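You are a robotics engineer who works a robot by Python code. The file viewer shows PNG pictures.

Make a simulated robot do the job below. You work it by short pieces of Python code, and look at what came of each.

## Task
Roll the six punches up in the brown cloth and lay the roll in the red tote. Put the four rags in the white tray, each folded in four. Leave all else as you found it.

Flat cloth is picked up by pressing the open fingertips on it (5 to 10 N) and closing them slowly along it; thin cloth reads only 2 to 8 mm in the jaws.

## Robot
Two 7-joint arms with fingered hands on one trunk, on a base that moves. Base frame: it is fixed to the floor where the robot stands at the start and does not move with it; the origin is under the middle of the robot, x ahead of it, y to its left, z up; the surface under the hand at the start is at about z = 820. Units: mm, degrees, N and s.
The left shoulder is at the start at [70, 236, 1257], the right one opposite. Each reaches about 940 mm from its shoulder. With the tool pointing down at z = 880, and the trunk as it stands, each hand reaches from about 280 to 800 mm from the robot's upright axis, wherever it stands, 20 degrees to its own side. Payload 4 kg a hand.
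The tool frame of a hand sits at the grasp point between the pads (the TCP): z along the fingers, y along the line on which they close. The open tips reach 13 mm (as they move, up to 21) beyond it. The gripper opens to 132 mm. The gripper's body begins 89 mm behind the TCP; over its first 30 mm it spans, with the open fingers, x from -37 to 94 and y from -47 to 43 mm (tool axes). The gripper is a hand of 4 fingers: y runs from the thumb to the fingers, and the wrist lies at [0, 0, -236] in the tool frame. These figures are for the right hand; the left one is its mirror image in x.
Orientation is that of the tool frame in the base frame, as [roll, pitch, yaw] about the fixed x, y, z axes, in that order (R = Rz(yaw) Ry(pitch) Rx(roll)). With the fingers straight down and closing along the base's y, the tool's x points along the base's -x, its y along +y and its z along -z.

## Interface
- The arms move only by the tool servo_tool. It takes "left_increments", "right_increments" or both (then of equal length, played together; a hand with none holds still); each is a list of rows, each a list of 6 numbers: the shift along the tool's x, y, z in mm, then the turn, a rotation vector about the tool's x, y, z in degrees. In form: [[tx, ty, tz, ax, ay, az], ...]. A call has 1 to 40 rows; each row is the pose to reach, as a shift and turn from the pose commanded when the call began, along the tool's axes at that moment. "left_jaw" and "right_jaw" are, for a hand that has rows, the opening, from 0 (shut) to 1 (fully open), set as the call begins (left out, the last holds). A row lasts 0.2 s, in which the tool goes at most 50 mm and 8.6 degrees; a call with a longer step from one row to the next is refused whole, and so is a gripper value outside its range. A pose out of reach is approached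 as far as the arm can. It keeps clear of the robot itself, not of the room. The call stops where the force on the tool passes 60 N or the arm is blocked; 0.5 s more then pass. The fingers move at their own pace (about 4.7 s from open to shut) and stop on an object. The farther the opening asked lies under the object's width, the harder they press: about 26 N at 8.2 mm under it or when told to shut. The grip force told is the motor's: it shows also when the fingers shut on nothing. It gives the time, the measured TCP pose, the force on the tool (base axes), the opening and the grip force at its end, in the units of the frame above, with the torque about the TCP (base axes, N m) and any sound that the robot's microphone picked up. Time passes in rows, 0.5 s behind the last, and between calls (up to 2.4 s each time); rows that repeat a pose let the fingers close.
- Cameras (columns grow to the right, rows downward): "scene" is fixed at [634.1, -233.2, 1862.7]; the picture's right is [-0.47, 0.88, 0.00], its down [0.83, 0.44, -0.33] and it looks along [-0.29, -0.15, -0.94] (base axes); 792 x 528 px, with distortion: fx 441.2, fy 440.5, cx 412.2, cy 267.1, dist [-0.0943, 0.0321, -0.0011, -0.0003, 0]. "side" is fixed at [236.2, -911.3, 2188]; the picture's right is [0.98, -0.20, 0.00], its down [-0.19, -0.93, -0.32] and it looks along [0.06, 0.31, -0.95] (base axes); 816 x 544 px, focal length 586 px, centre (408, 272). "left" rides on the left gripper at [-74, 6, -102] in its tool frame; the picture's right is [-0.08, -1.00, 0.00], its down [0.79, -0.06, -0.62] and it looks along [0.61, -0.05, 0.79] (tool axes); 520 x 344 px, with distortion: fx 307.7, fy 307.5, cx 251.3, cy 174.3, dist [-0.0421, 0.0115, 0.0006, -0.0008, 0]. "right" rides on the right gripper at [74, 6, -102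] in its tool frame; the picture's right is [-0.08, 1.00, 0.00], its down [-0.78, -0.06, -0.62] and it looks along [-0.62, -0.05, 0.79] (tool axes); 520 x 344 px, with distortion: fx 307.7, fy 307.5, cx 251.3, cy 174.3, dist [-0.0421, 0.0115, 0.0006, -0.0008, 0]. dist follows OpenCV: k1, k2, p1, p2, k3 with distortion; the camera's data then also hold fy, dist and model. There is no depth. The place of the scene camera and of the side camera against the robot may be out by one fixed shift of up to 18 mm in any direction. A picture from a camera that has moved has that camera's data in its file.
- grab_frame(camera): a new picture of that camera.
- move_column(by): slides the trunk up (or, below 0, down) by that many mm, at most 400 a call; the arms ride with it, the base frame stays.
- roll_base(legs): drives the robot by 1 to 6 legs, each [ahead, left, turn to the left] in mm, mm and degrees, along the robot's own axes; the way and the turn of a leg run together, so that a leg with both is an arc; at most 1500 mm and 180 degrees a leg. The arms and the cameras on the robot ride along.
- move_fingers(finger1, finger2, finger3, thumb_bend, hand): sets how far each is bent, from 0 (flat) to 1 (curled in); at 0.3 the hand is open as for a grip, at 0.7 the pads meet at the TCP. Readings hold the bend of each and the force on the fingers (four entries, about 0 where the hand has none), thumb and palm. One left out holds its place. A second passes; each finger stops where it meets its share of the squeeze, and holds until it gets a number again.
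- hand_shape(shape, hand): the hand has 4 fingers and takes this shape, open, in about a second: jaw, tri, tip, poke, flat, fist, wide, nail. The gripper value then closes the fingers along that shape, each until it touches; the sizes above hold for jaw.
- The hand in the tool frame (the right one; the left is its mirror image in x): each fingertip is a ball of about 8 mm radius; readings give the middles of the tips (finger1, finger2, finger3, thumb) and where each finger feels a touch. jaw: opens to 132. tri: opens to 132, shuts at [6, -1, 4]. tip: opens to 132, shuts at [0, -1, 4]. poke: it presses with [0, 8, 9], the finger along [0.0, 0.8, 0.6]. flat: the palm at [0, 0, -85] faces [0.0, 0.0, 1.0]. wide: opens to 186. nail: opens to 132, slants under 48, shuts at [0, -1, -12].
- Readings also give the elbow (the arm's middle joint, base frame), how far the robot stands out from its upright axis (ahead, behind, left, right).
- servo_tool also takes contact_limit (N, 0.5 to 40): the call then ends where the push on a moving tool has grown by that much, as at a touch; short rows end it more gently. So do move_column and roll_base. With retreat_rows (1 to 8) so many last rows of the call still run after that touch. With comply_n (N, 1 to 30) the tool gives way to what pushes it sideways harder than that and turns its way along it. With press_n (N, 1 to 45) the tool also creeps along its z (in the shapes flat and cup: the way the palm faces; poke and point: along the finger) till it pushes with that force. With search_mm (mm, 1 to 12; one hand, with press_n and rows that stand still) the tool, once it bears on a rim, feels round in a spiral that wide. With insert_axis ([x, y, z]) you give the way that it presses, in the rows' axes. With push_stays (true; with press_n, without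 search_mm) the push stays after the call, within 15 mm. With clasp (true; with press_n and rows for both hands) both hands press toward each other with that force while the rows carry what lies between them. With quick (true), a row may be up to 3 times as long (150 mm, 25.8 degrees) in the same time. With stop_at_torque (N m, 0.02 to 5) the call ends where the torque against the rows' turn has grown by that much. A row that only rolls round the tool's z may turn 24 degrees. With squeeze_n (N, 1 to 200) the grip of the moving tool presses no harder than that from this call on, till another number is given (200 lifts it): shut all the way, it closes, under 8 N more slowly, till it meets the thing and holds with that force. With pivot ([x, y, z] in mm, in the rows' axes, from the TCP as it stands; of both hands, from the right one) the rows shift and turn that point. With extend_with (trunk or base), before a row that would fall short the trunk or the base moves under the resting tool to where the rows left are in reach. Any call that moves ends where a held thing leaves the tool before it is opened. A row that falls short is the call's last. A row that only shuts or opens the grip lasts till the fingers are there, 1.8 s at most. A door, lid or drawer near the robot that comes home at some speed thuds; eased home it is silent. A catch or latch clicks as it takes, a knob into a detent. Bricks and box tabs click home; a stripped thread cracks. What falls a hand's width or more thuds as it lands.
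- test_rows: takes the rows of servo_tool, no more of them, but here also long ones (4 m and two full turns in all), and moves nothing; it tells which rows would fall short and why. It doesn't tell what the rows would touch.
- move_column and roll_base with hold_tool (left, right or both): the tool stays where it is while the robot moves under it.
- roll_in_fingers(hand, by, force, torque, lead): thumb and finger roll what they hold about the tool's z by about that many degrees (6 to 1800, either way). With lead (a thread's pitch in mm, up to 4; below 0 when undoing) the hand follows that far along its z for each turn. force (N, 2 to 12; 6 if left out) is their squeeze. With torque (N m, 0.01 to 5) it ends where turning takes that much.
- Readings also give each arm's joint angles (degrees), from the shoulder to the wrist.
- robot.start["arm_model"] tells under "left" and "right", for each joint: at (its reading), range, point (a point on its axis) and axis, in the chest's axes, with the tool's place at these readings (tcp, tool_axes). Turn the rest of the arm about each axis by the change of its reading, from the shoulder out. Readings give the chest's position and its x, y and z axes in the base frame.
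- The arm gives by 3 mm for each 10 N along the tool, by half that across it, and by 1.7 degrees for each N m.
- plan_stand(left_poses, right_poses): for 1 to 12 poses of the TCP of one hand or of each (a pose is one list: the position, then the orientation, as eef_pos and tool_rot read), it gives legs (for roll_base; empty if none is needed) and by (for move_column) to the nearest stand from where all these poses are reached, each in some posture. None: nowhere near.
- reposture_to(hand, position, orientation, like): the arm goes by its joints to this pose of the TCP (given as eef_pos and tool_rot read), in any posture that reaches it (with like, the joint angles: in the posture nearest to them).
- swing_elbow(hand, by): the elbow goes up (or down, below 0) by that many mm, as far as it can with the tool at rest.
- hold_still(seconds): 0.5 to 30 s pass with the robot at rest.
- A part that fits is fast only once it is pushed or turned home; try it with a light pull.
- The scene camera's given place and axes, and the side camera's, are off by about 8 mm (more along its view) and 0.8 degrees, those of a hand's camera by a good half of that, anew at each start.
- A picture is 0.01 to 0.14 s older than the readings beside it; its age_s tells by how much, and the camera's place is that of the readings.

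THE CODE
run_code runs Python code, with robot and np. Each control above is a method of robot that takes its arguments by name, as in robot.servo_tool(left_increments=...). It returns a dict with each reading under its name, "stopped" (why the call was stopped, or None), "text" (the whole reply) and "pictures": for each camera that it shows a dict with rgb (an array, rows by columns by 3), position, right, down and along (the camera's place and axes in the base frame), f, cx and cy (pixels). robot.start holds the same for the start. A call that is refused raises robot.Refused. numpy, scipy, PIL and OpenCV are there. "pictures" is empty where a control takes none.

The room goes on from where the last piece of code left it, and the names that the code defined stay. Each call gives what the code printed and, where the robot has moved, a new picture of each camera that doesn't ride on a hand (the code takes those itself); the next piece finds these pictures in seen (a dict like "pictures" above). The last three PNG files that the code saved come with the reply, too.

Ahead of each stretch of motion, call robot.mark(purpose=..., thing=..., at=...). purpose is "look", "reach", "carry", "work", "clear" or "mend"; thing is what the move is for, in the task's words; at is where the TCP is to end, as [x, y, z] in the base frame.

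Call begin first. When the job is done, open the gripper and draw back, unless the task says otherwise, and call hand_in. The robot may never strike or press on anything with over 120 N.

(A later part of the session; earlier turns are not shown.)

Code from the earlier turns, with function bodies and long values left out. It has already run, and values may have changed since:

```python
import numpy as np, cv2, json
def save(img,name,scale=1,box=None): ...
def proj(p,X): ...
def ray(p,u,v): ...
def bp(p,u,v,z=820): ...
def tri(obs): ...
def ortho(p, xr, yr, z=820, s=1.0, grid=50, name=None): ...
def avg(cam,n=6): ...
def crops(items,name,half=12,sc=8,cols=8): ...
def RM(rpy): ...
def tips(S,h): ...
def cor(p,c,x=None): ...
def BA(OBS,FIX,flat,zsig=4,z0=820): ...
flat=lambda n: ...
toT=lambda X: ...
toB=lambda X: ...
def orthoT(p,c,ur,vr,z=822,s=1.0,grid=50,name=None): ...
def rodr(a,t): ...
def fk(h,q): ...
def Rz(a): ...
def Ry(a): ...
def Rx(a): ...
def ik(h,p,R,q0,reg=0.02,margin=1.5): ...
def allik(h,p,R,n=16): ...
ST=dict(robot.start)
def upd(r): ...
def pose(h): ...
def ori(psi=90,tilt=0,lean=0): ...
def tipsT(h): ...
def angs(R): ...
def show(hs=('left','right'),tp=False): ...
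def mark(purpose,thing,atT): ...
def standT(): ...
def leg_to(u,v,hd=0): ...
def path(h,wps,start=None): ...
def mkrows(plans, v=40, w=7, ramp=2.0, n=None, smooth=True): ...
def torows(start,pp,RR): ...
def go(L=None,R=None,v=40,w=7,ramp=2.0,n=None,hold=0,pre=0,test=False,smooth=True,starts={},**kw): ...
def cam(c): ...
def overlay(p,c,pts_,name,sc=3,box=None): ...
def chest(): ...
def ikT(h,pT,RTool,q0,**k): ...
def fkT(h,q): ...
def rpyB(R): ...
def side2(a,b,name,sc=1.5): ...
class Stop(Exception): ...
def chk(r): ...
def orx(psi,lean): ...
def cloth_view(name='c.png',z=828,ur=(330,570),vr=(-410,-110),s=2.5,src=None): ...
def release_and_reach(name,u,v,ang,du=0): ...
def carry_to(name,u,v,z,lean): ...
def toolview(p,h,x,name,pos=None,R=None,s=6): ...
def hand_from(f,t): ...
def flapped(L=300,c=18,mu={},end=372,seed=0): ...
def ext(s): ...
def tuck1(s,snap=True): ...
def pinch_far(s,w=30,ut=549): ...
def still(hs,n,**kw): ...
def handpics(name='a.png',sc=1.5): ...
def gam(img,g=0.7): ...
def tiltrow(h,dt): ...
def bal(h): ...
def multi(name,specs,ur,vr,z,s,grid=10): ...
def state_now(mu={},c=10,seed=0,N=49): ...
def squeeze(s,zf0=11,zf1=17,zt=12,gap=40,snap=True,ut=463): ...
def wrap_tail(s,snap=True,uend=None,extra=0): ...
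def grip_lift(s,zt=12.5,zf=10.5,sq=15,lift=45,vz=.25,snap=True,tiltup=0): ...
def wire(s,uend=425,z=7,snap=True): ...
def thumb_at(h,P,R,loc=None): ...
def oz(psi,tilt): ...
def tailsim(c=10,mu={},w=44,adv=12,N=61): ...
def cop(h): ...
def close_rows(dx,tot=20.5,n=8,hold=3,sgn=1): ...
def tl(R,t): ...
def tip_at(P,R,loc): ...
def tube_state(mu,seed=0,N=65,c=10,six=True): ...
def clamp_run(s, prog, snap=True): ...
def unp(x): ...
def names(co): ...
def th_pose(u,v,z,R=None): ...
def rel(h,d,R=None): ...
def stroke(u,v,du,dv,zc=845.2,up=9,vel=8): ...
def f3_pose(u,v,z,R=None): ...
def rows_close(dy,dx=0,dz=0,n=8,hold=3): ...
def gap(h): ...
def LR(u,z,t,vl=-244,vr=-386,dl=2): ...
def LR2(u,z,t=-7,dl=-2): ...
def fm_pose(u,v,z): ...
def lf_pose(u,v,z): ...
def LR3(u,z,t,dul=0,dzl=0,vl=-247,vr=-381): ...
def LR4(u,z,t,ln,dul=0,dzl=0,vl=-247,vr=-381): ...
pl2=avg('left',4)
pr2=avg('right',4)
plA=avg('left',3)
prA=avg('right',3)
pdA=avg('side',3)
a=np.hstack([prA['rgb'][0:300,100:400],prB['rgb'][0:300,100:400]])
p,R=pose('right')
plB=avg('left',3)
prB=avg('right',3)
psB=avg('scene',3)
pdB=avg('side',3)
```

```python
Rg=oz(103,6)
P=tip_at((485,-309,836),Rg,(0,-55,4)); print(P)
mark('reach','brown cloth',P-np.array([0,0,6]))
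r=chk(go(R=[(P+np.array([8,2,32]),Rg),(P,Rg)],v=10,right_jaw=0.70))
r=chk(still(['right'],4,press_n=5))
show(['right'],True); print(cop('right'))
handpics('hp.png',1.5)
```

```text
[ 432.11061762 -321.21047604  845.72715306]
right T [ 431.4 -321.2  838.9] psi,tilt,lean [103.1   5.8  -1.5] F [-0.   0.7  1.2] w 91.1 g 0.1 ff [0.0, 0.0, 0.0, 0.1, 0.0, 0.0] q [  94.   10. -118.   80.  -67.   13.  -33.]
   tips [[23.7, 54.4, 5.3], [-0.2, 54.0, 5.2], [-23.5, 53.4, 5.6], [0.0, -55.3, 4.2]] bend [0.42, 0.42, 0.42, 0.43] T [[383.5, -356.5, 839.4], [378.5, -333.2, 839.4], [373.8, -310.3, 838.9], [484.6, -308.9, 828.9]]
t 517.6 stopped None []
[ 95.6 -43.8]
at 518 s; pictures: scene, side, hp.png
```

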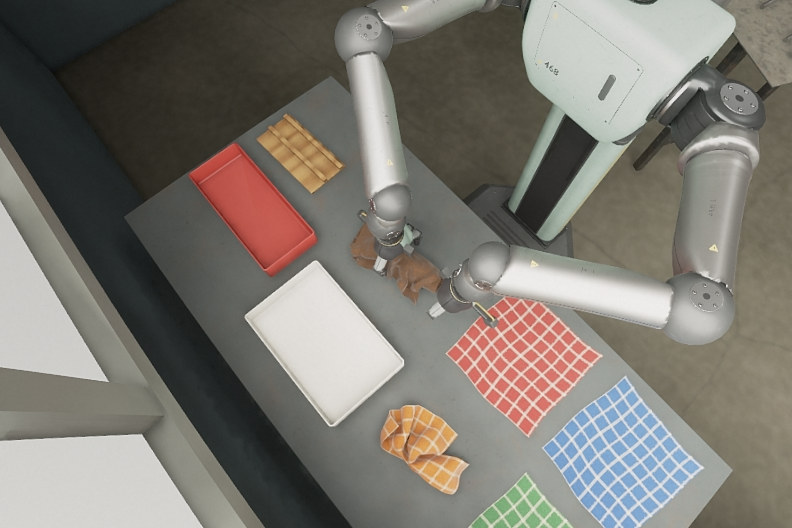

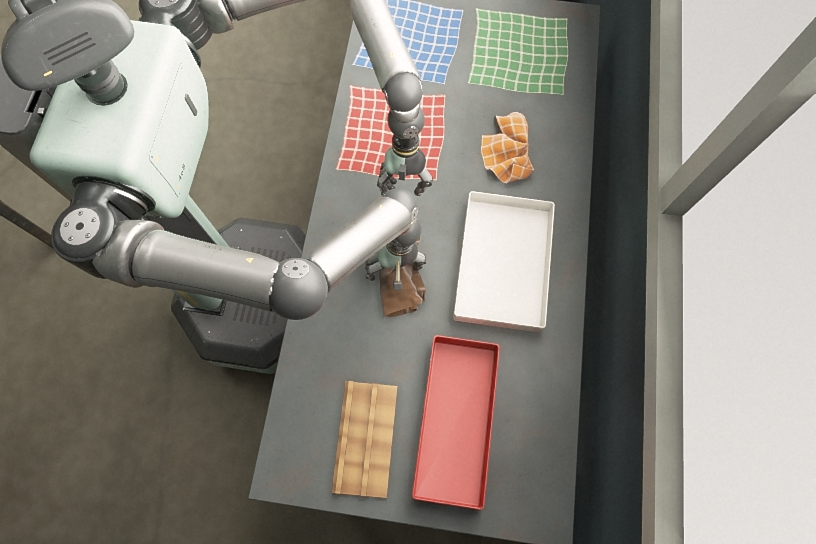

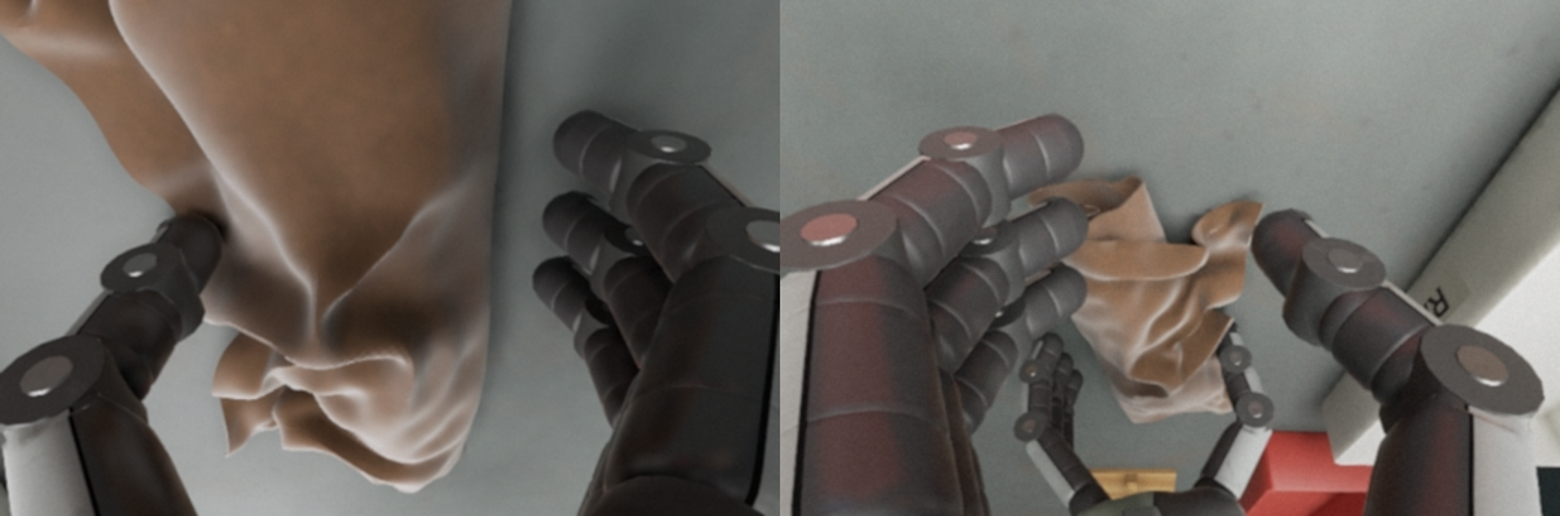

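```python
mark('work','brown cloth',(441,-319,838))
r=chk(still(['right'],4,press_n=6))
print(toT(ST['right_force']),tipsT('right')[3])
rows=[[0,-10*min(1,(i+1)/7),0,0,0,0] for i in range(8)]
r=chk(upd(robot.servo_tool(right_increments=rows,right_jaw=1.0,press_n=6)))
show(['right'],True); print(cop('right'))
handpics('hp.png',1.5)
```

```text
[-0.54572127  0.33494522  5.9       ] [ 484.25868327 -308.76620836  828.14447259]
right T [ 441.5 -318.5  839.4] psi,tilt,lean [102.9   5.   -1.1] F [-1.8  0.1  6.3] w 131.9 g 0.0 ff [0.0, 0.0, 0.0, 0.0, 0.3, 0.0] q [  94.    9. -118.   78.  -67.   13.  -34.]
   tips [[22.8, 73.9, 5.2], [-0.1, 73.7, 4.8], [-22.7, 74.5, 5.4], [-0.2, -74.1, 4.5]] bend [0.3, 0.3, 0.3, 0.3] T [[374.4, -357.2, 840.8], [369.5, -334.9, 841.2], [363.6, -313.0, 840.6], [513.0, -301.9, 828.3]]
t 521.1 stopped None []
[ 20.5 -74.8]
at 521 s; pictures: scene, side, hp.png
```

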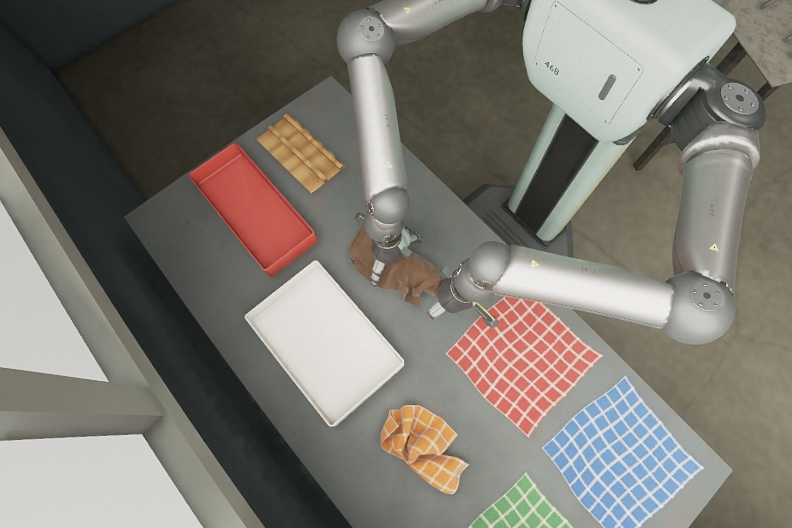

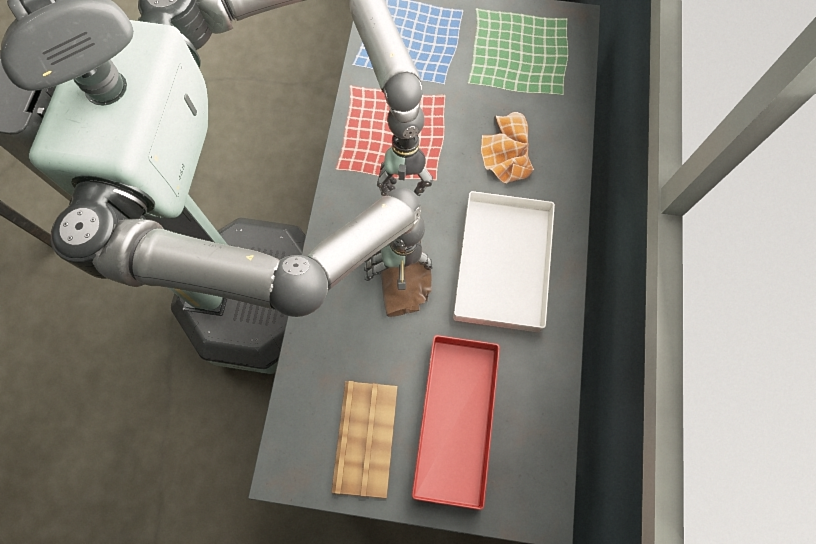

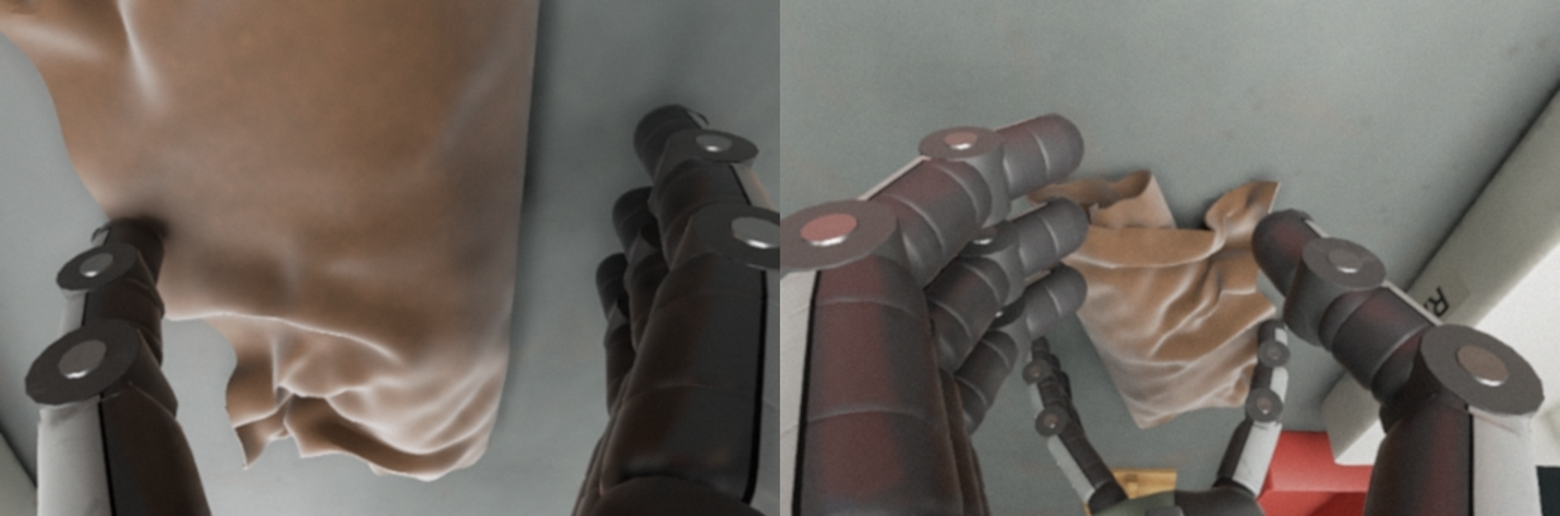

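```python
plB=avg('left',4); prB=avg('right',4); psB=avg('scene',4); pdB=avg('side',4)
save(gam(plB['rgb'],.7),'a.png',4,box=(130,60,400,320))
multi('c.png',[(psB,'scene'),(pdB,'side'),(prB,'right')],(370,540),(-460,-160),830,3.0,grid=10)
```

```text
at 521 s; pictures: a.png, c.png
```

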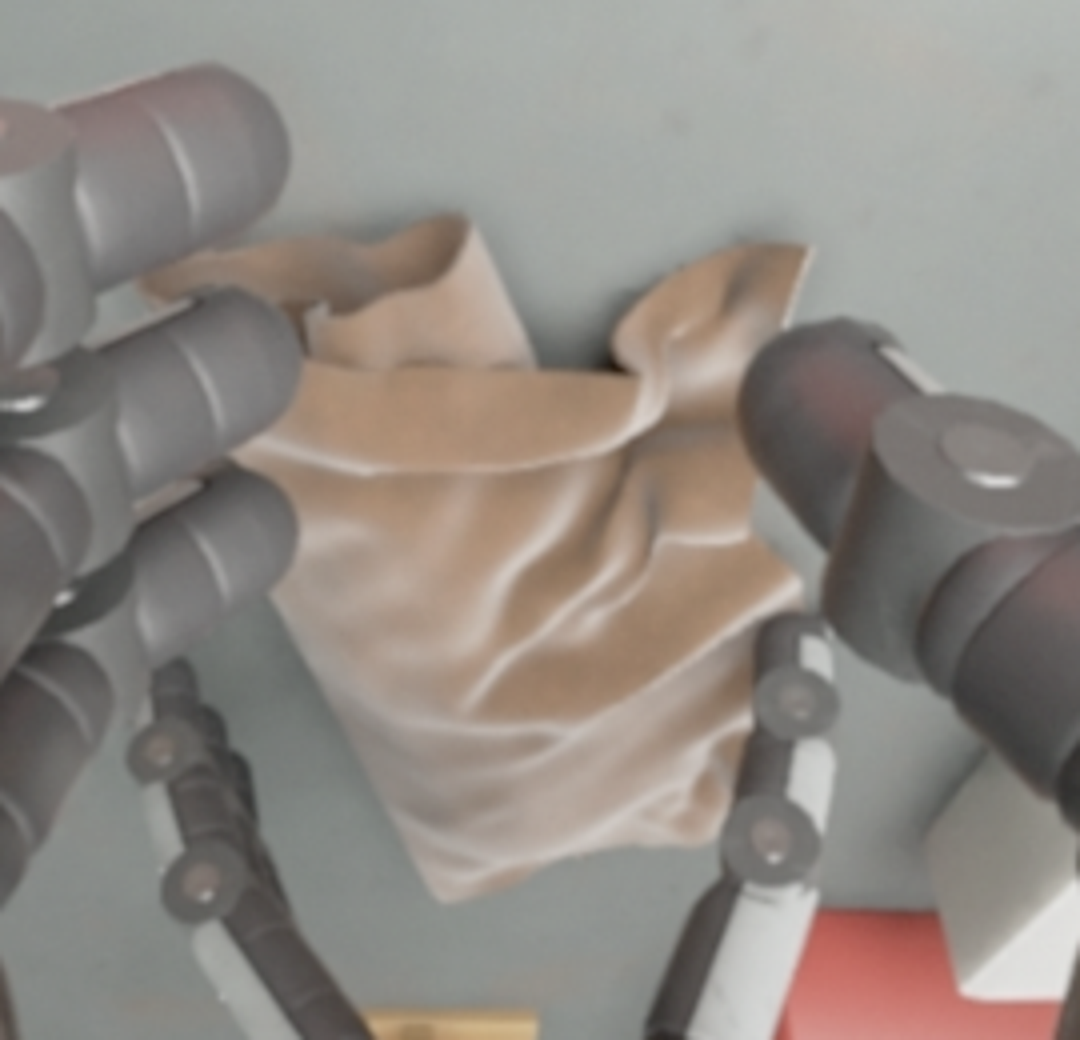

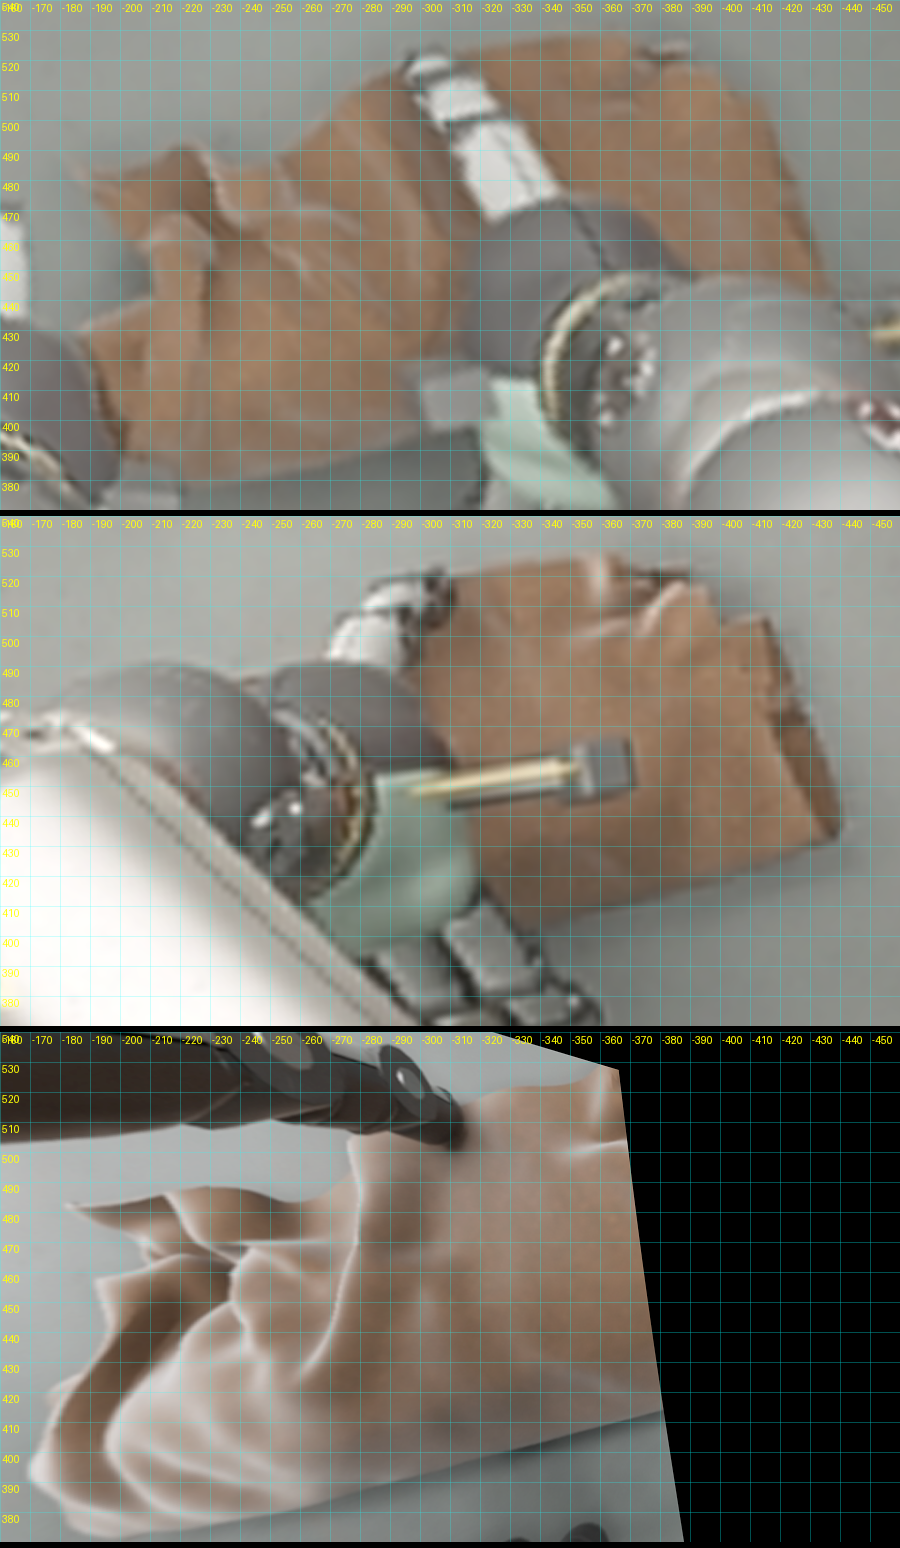

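```python
Rg=oz(103.5,0)
mark('reach','roll of punches',(435,-318.5,834))
p,R=pose('right')
r=chk(go(R=[(p+np.array([0,0,14]),R)],v=8))
r=chk(go(R=[((438,-318.5,858),Rg),((435.5,-318.5,856),Rg)],n=8,right_jaw=0.62))
r=chk(go(R=[((435.5,-318.5,834),Rg)],v=7))
show(['right'],True)
r=chk(still(['right'],8,right_jaw=0,squeeze_n=14))
show(['right'],True); print(gap('right'))
handpics('hp.png',1.5)
```

```text
right T [ 435.9 -319.1  834.2] psi,tilt,lean [103.6  -0.   -0.1] F [-0.2  0.7  0.4] w 81.3 g 0.1 ff [0.0, 0.0, 0.1, 0.1, 0.0, 0.0] q [  94.   13. -117.   86.  -64.    5.  -30.]
   tips [[23.4, 48.8, 5.7], [-0.5, 47.6, 5.2], [-23.7, 49.3, 5.3], [-0.4, -51.4, 4.0]] bend [0.45, 0.46, 0.45, 0.45] T [[393.9, -353.4, 828.5], [389.5, -329.8, 829.0], [382.4, -307.7, 828.9], [485.7, -306.7, 830.2]]
t 526.3 stopped None []
right T [ 436.2 -318.9  836.7] psi,tilt,lean [103.5  -0.3  -0.1] F [-1.3 -0.3  6.5] w 47.9 g 5.2 ff [0.5, 0.2, 0.2, 0.0, 0.0, 0.0] q [  94.   13. -117.   86.  -64.    5.  -30.]
   tips [[22.7, 15.9, 5.7], [0.7, 18.0, 5.9], [-22.1, 18.8, 5.5], [0.2, -53.2, 2.3]] bend [0.65, 0.64, 0.63, 0.46] T [[426.1, -344.7, 831.0], [418.9, -323.8, 830.7], [412.8, -301.8, 831.0], [488.0, -306.7, 834.7]]
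t 532.4 stopped None []
71.3
at 532 s; pictures: scene, side, hp.png
```

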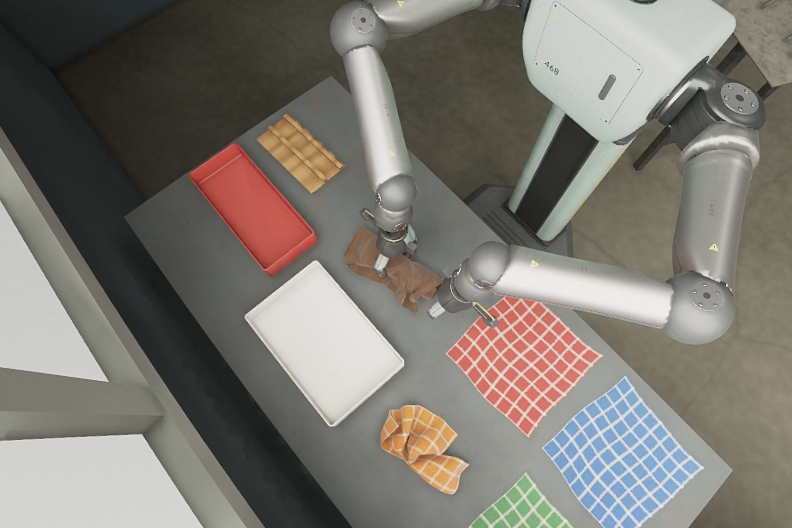

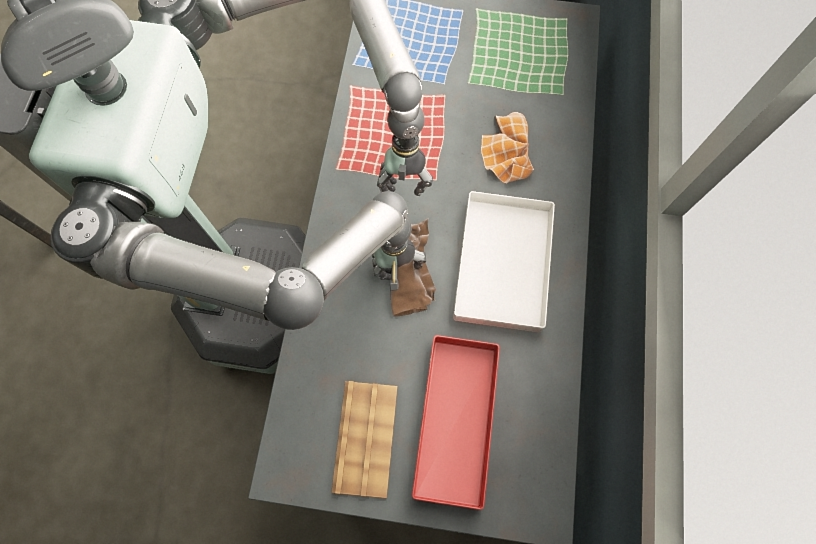

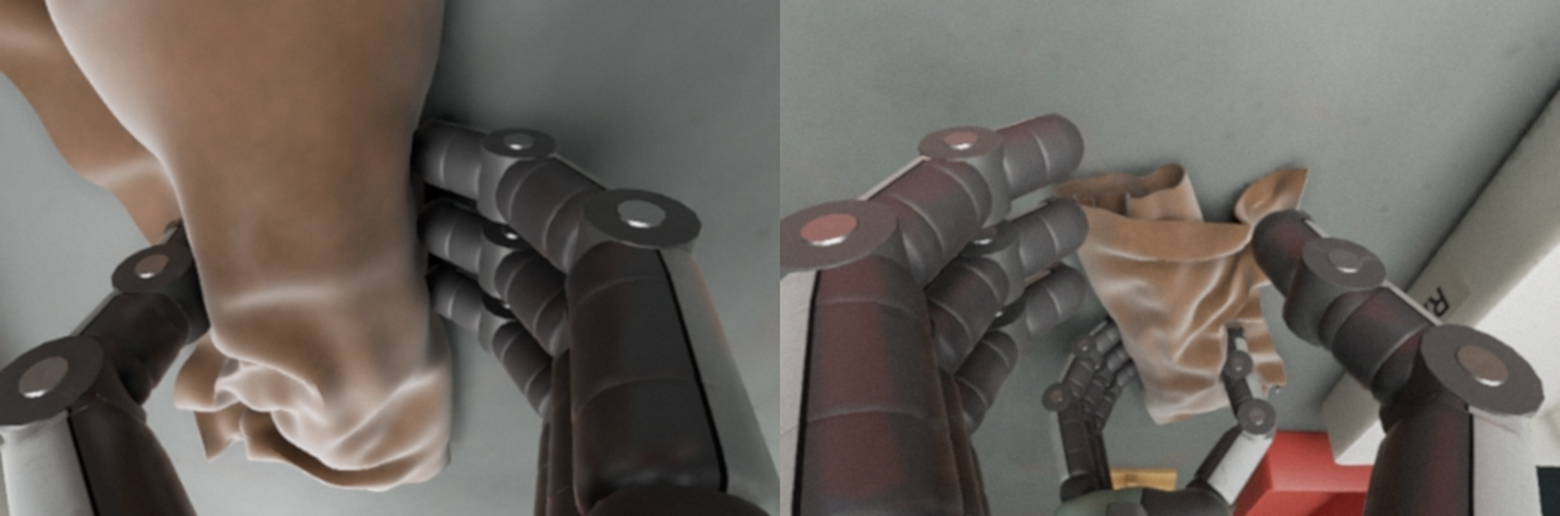

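```python
r=chk(still(['right'],4,right_jaw=0,squeeze_n=16))
show(['right'],True); print(gap('right'))
mark('carry','roll of punches',(436,-319,852))
p,R=pose('right')
r=chk(go(R=[((436.5,-319,850),Rg)],v=3,hold=3))
show(['right'],True); print(gap('right'),toT(ST['right_ft_torque']))
handpics('hp.png',1.5)
```

```text
right T [ 436.1 -318.9  836.7] psi,tilt,lean [103.5  -0.3  -0.1] F [-1.2 -0.4  6.3] w 47.9 g 4.6 ff [0.5, 0.0, 0.2, 0.1, 0.1, 0.1] q [  94.   13. -117.   86.  -64.    5.  -30.]
   tips [[22.7, 15.9, 5.7], [0.7, 18.0, 5.9], [-22.1, 18.8, 5.5], [0.2, -53.2, 2.3]] bend [0.65, 0.64, 0.63, 0.46] T [[426.0, -344.7, 831.0], [418.8, -323.8, 830.7], [412.7, -301.8, 831.0], [487.9, -306.7, 834.7]]
t 533.3 stopped None []
71.3
right T [ 435.7 -319.   849.3] psi,tilt,lean [103.6  -0.   -0.1] F [ 0.1 -0.2  5.7] w 31.6 g 16.4 ff [0.0, 0.0, 0.1, 0.0, 0.1, 0.0] q [  95.   14. -116.   87.  -65.    6.  -30.]
   tips [[22.7, 6.3, 5.5], [-0.7, 6.8, 5.4], [-22.9, 9.2, 5.3], [0.5, -41.4, 3.2]] bend [0.71, 0.7, 0.7, 0.51] T [[434.9, -342.5, 843.8], [428.9, -319.9, 843.9], [421.4, -298.9, 844.0], [476.1, -309.7, 846.1]]
t 535.8 stopped None []
48.3 [-0.12457449  0.05080548  0.        ]
at 536 s; pictures: scene, side, hp.png
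```

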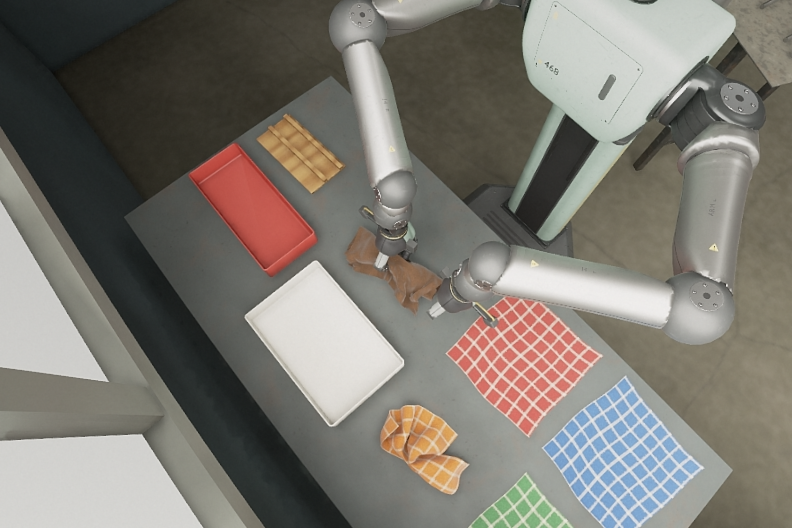

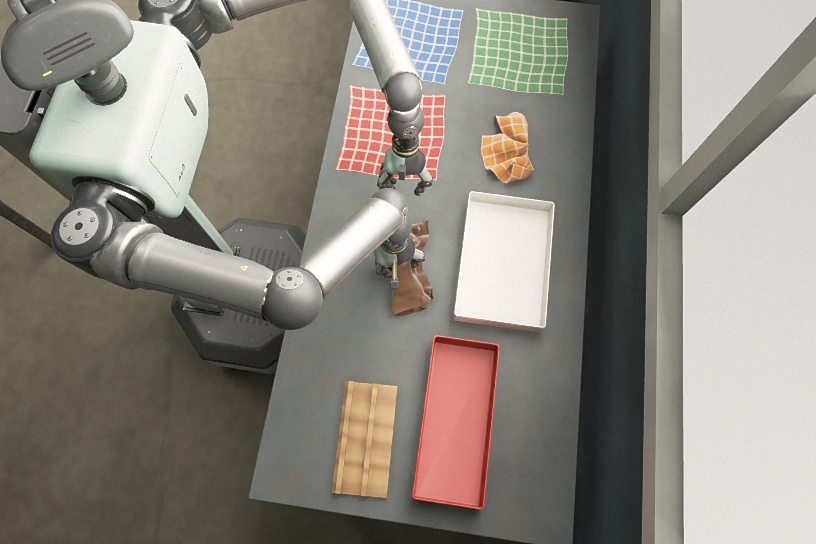

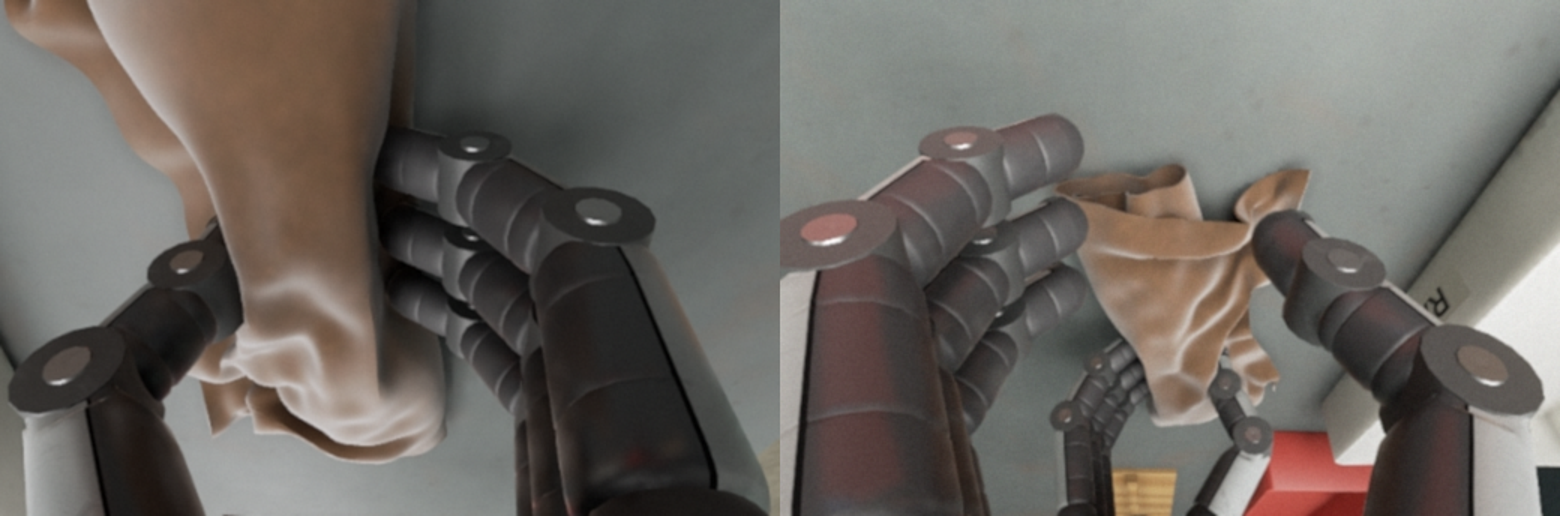

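```python
r=chk(go(R=[((436.5,-319,864),Rg)],v=3,hold=3))
show(['right'],True); print(gap('right'),toT(ST['right_ft_torque']))
handpics('hp.png',1.5)
```

```text
right T [ 437.1 -318.7  861.9] psi,tilt,lean [103.5   0.2   0.4] F [ 1.   1.1 -0.5] w 8.8 g 15.6 ff [0.0, 0.0, 0.0, 0.0, 0.0, 0.0] q [  96.   14. -115.   88.  -66.    7.  -30.]
   tips [[22.6, -5.8, 1.9], [0.6, -2.1, 4.2], [-23.2, -7.3, 1.5], [-0.2, -20.5, 0.9]] bend [0.76, 0.74, 0.76, 0.6] T [[448.0, -339.3, 859.8], [439.3, -318.7, 857.7], [438.8, -294.4, 860.5], [457.0, -313.7, 861.0]]
t 537.9 stopped None []
18.7 [-0.11365902 -0.00903475 -0.01      ]
at 538 s; pictures: scene, side, hp.png
```

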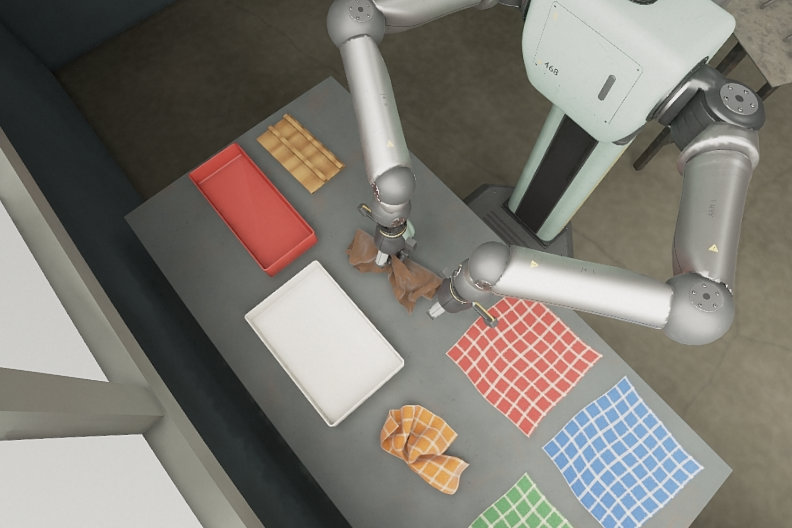

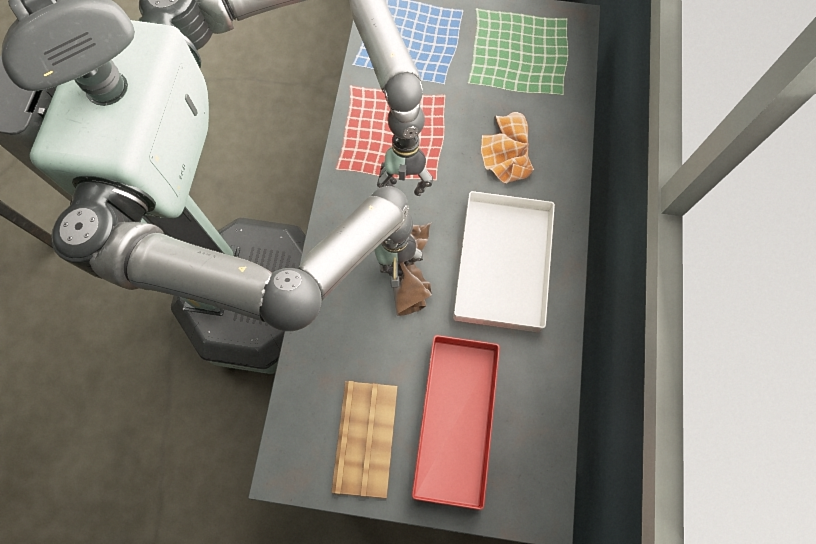

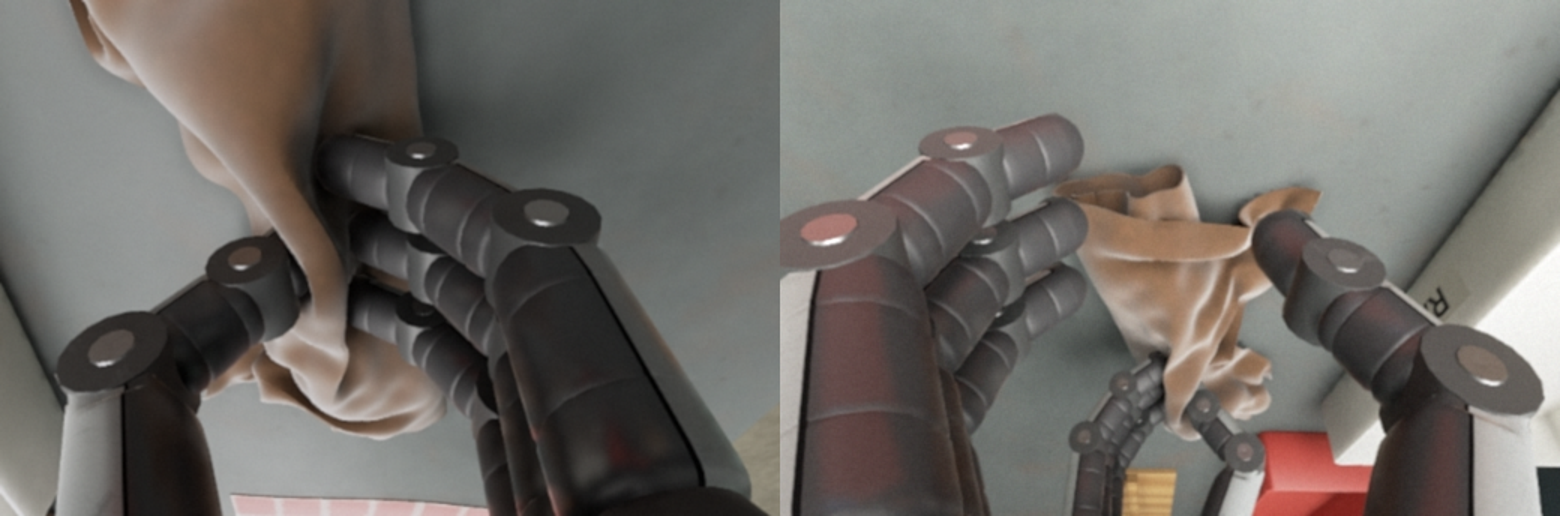

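```python
r=chk(go(R=[((440,-318,874),Rg)],v=4,hold=3))
show(['right'],True); print(gap('right'),toT(ST['right_ft_torque']))
plB=avg('left',4); prB=avg('right',4); psB=avg('scene',4); pdB=avg('side',4)
save(gam(plB['rgb'],.7),'a.png',4,box=(150,80,420,320))
save(gam(prB['rgb'],.7),'b.png',2.6)
multi('c.png',[(psB,'scene'),(pdB,'side')],(370,540),(-460,-160),830,3.0,grid=10)
```

```text
right T [ 439.8 -318.3  874.1] psi,tilt,lean [103.5  -0.1  -0.1] F [-0.6  0.5 -0.5] w 6.1 g 16.3 ff [0.0, 0.0, 0.0, 0.0, 0.1, 0.0] q [  97.   14. -115.   88.  -67.    8.  -30.]
   tips [[23.5, -8.0, 0.8], [-0.1, 0.0, 4.4], [-23.3, -8.0, 0.8], [0.0, -17.4, 0.3]] bend [0.77, 0.73, 0.77, 0.62] T [[453.1, -339.3, 873.4], [439.8, -318.2, 869.7], [442.2, -293.8, 873.3], [456.8, -314.3, 873.8]]
t 539.8 stopped None []
17.9 [-0.10086284 -0.01505618  0.        ]
at 540 s; pictures: scene, side, a.png, b.png, c.png
```

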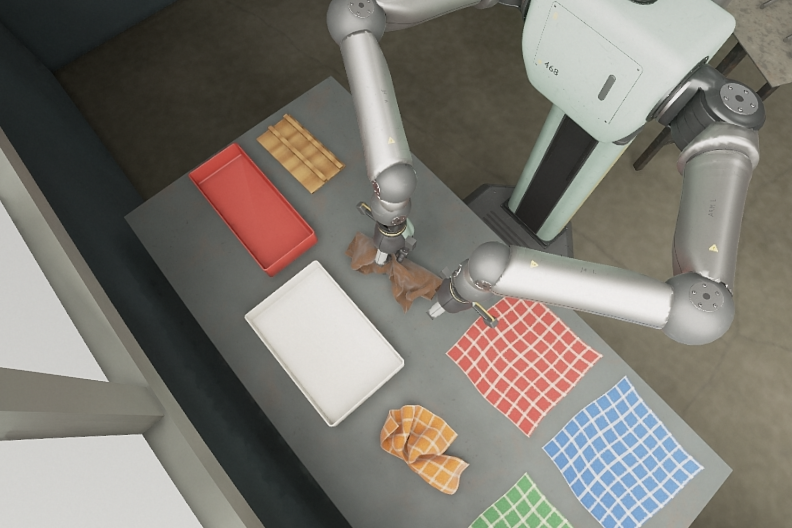

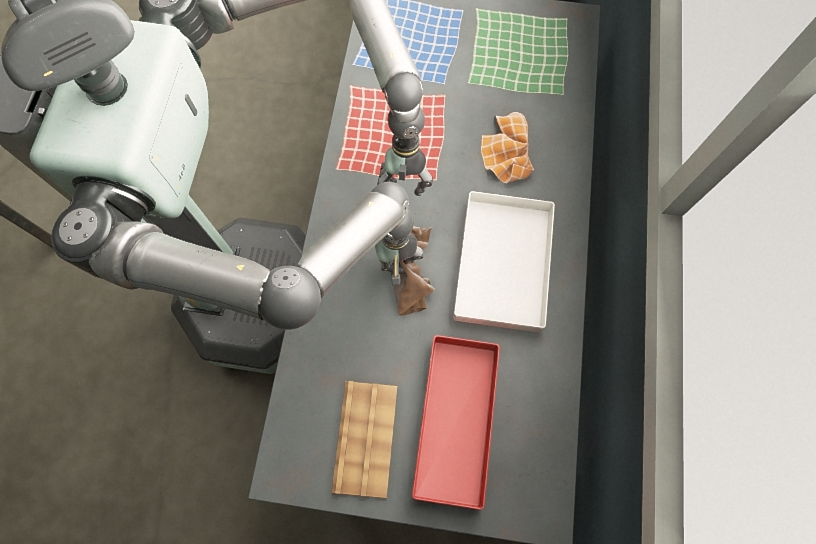

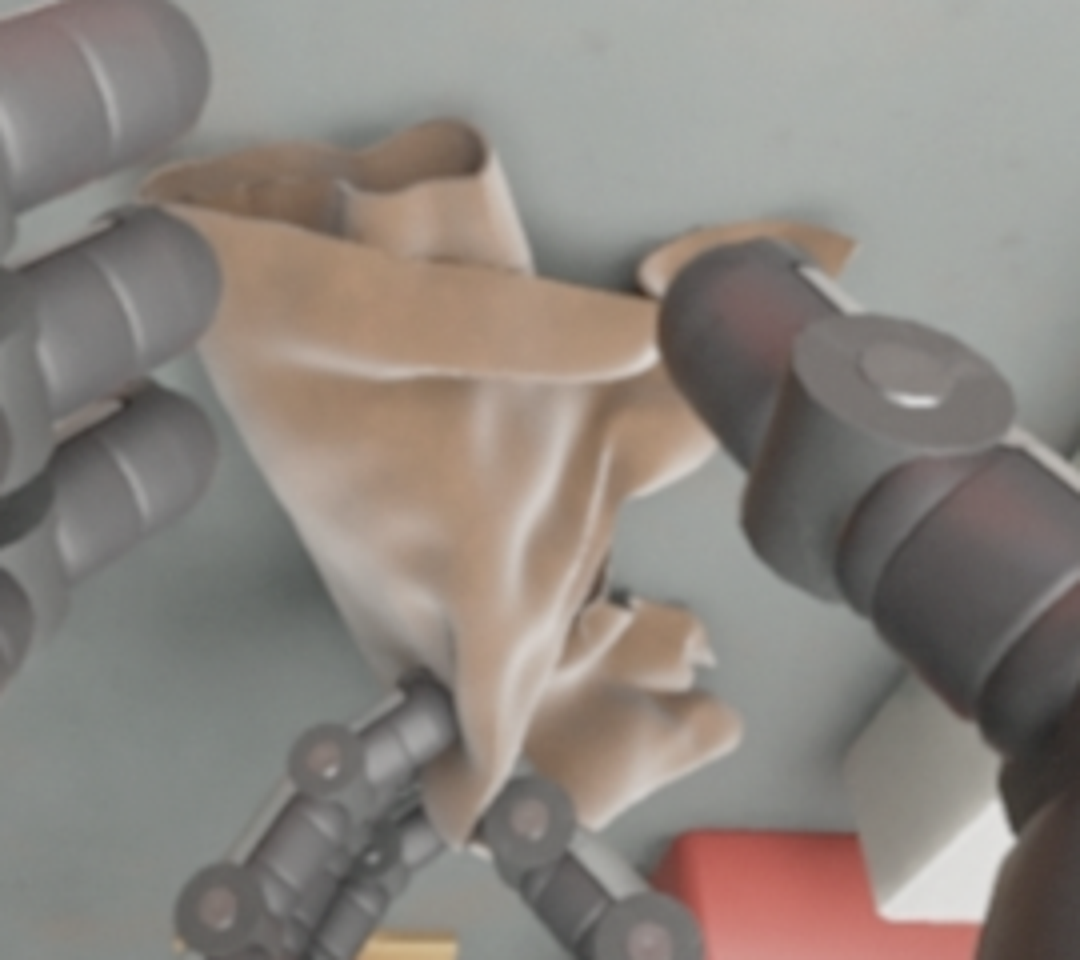

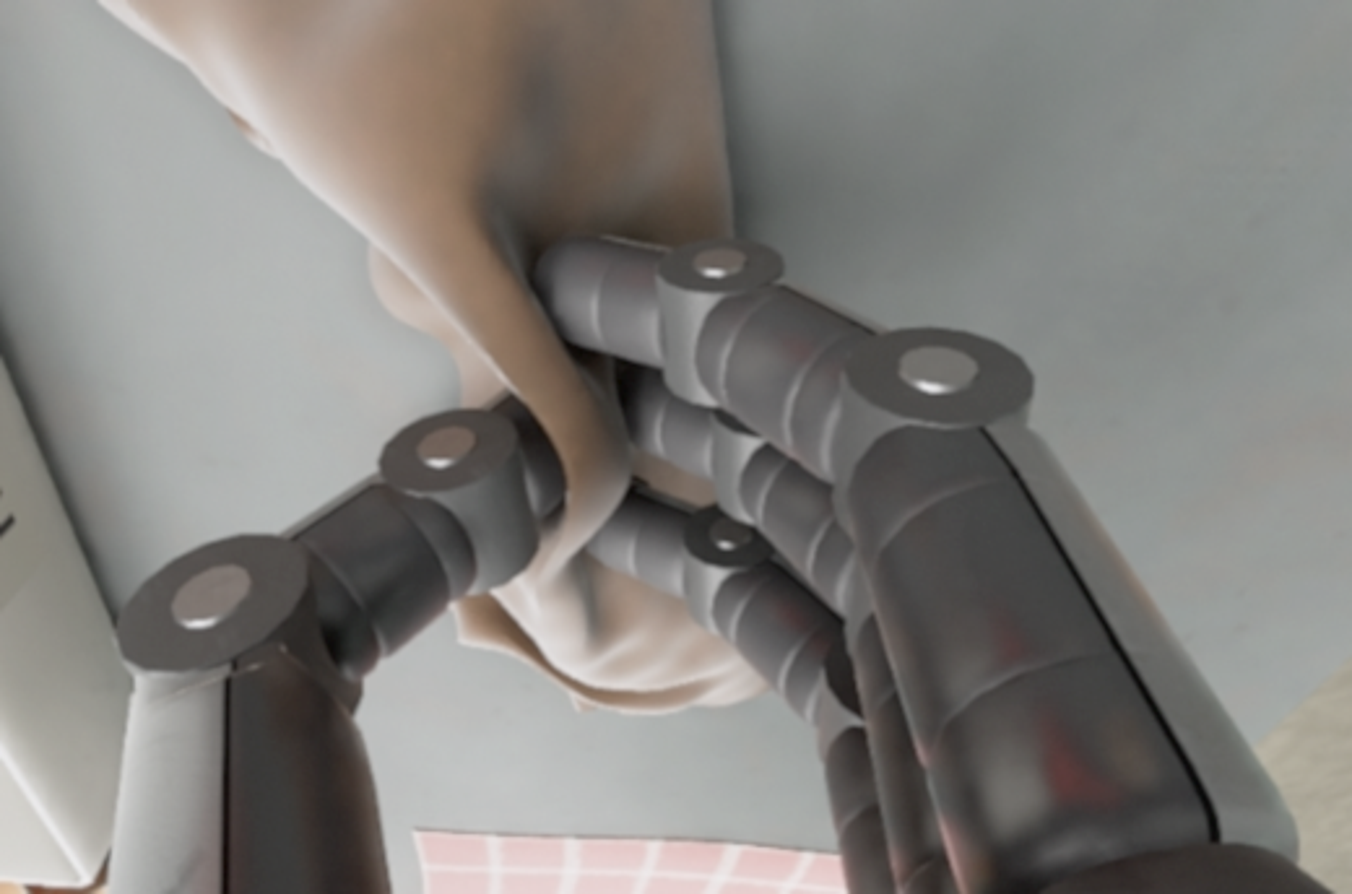

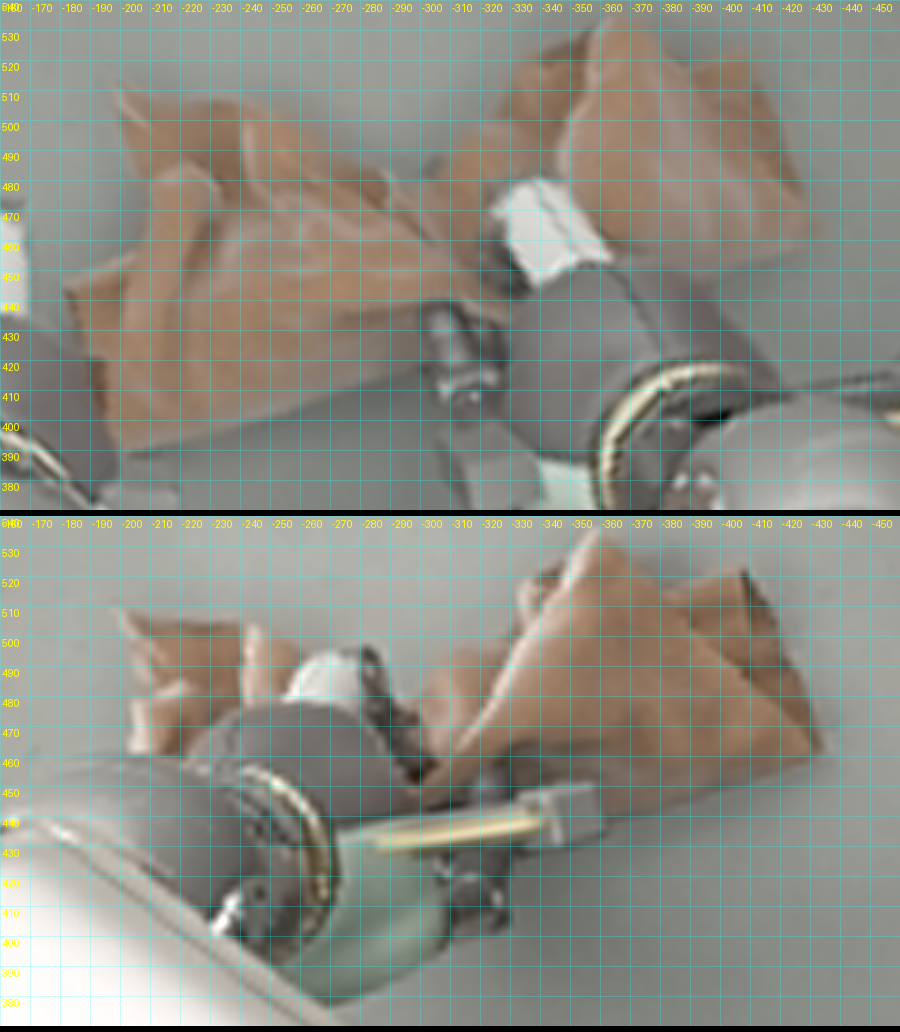

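```python
nvec=np.array([np.cos(np.radians(14)),np.sin(np.radians(14)),0]); avec=np.array([-nvec[1],nvec[0],0])
def NP(n,a,z,o=(428,-322)): return np.array([o[0],o[1],0.])+n*nvec+a*avec+np.array([0,0,z])
print(NP(0,0,0), (pose('right')[0]-NP(0,0,0))@nvec,(pose('right')[0]-NP(0,0,0))@avec)
mark('mend','brown cloth',NP(-50,0,846))
wp=[(NP(-6,0,876),oz(103.5,-6)),(NP(-30,0,868),oz(103.5,-14)),(NP(-44,0,856),oz(103.5,-22)),(NP(-50,0,846),oz(103.5,-28))]
go(R=wp,v=10,test=True)
r=chk(go(R=wp,v=10,w=4,hold=1))
show(['right'],True)
plB=avg('left',4); prB=avg('right',4); psB=avg('scene',4); pdB=avg('side',4)
save(gam(plB['rgb'],.7),'a.png',4,box=(130,60,420,320))
save(gam(prB['rgb'],.7),'b.png',2.6)
multi('c.png',[(psB,'scene'),(pdB,'side')],(350,560),(-460,-160),835,3.0,grid=10)
```

```text
[ 428. -322.    0.] 12.369525725127158 0.6970242057987475
10 rows: every row is in reach
right fingertips at the last pose, as now bent (base frame): [[249.0, -467.0, 849.0], [246.0, -444.0, 841.0], [254.0, -421.0, 849.0], [259.0, -445.0, 854.0]]
right T [ 379.5 -334.6  846.5] psi,tilt,lean [105.2 -27.2   7.1] F [0.3 0.6 0. ] w 6.1 g 15.5 ff [0.0, 0.0, 0.0, 0.0, 0.1, 0.0] q [  94.   25. -122.  122.  -56.  -40.  -14.]
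   tips [[23.5, -8.0, 0.8], [-0.4, -0.9, 5.8], [-23.3, -8.0, 0.8], [0.0, -17.4, 0.3]] bend [0.77, 0.73, 0.77, 0.62] T [[392.2, -355.8, 849.5], [382.8, -333.4, 841.8], [381.3, -310.2, 849.5], [394.6, -331.0, 854.4]]
t 542.3 stopped None []
at 542 s; pictures: scene, side, a.png, b.png, c.png
```

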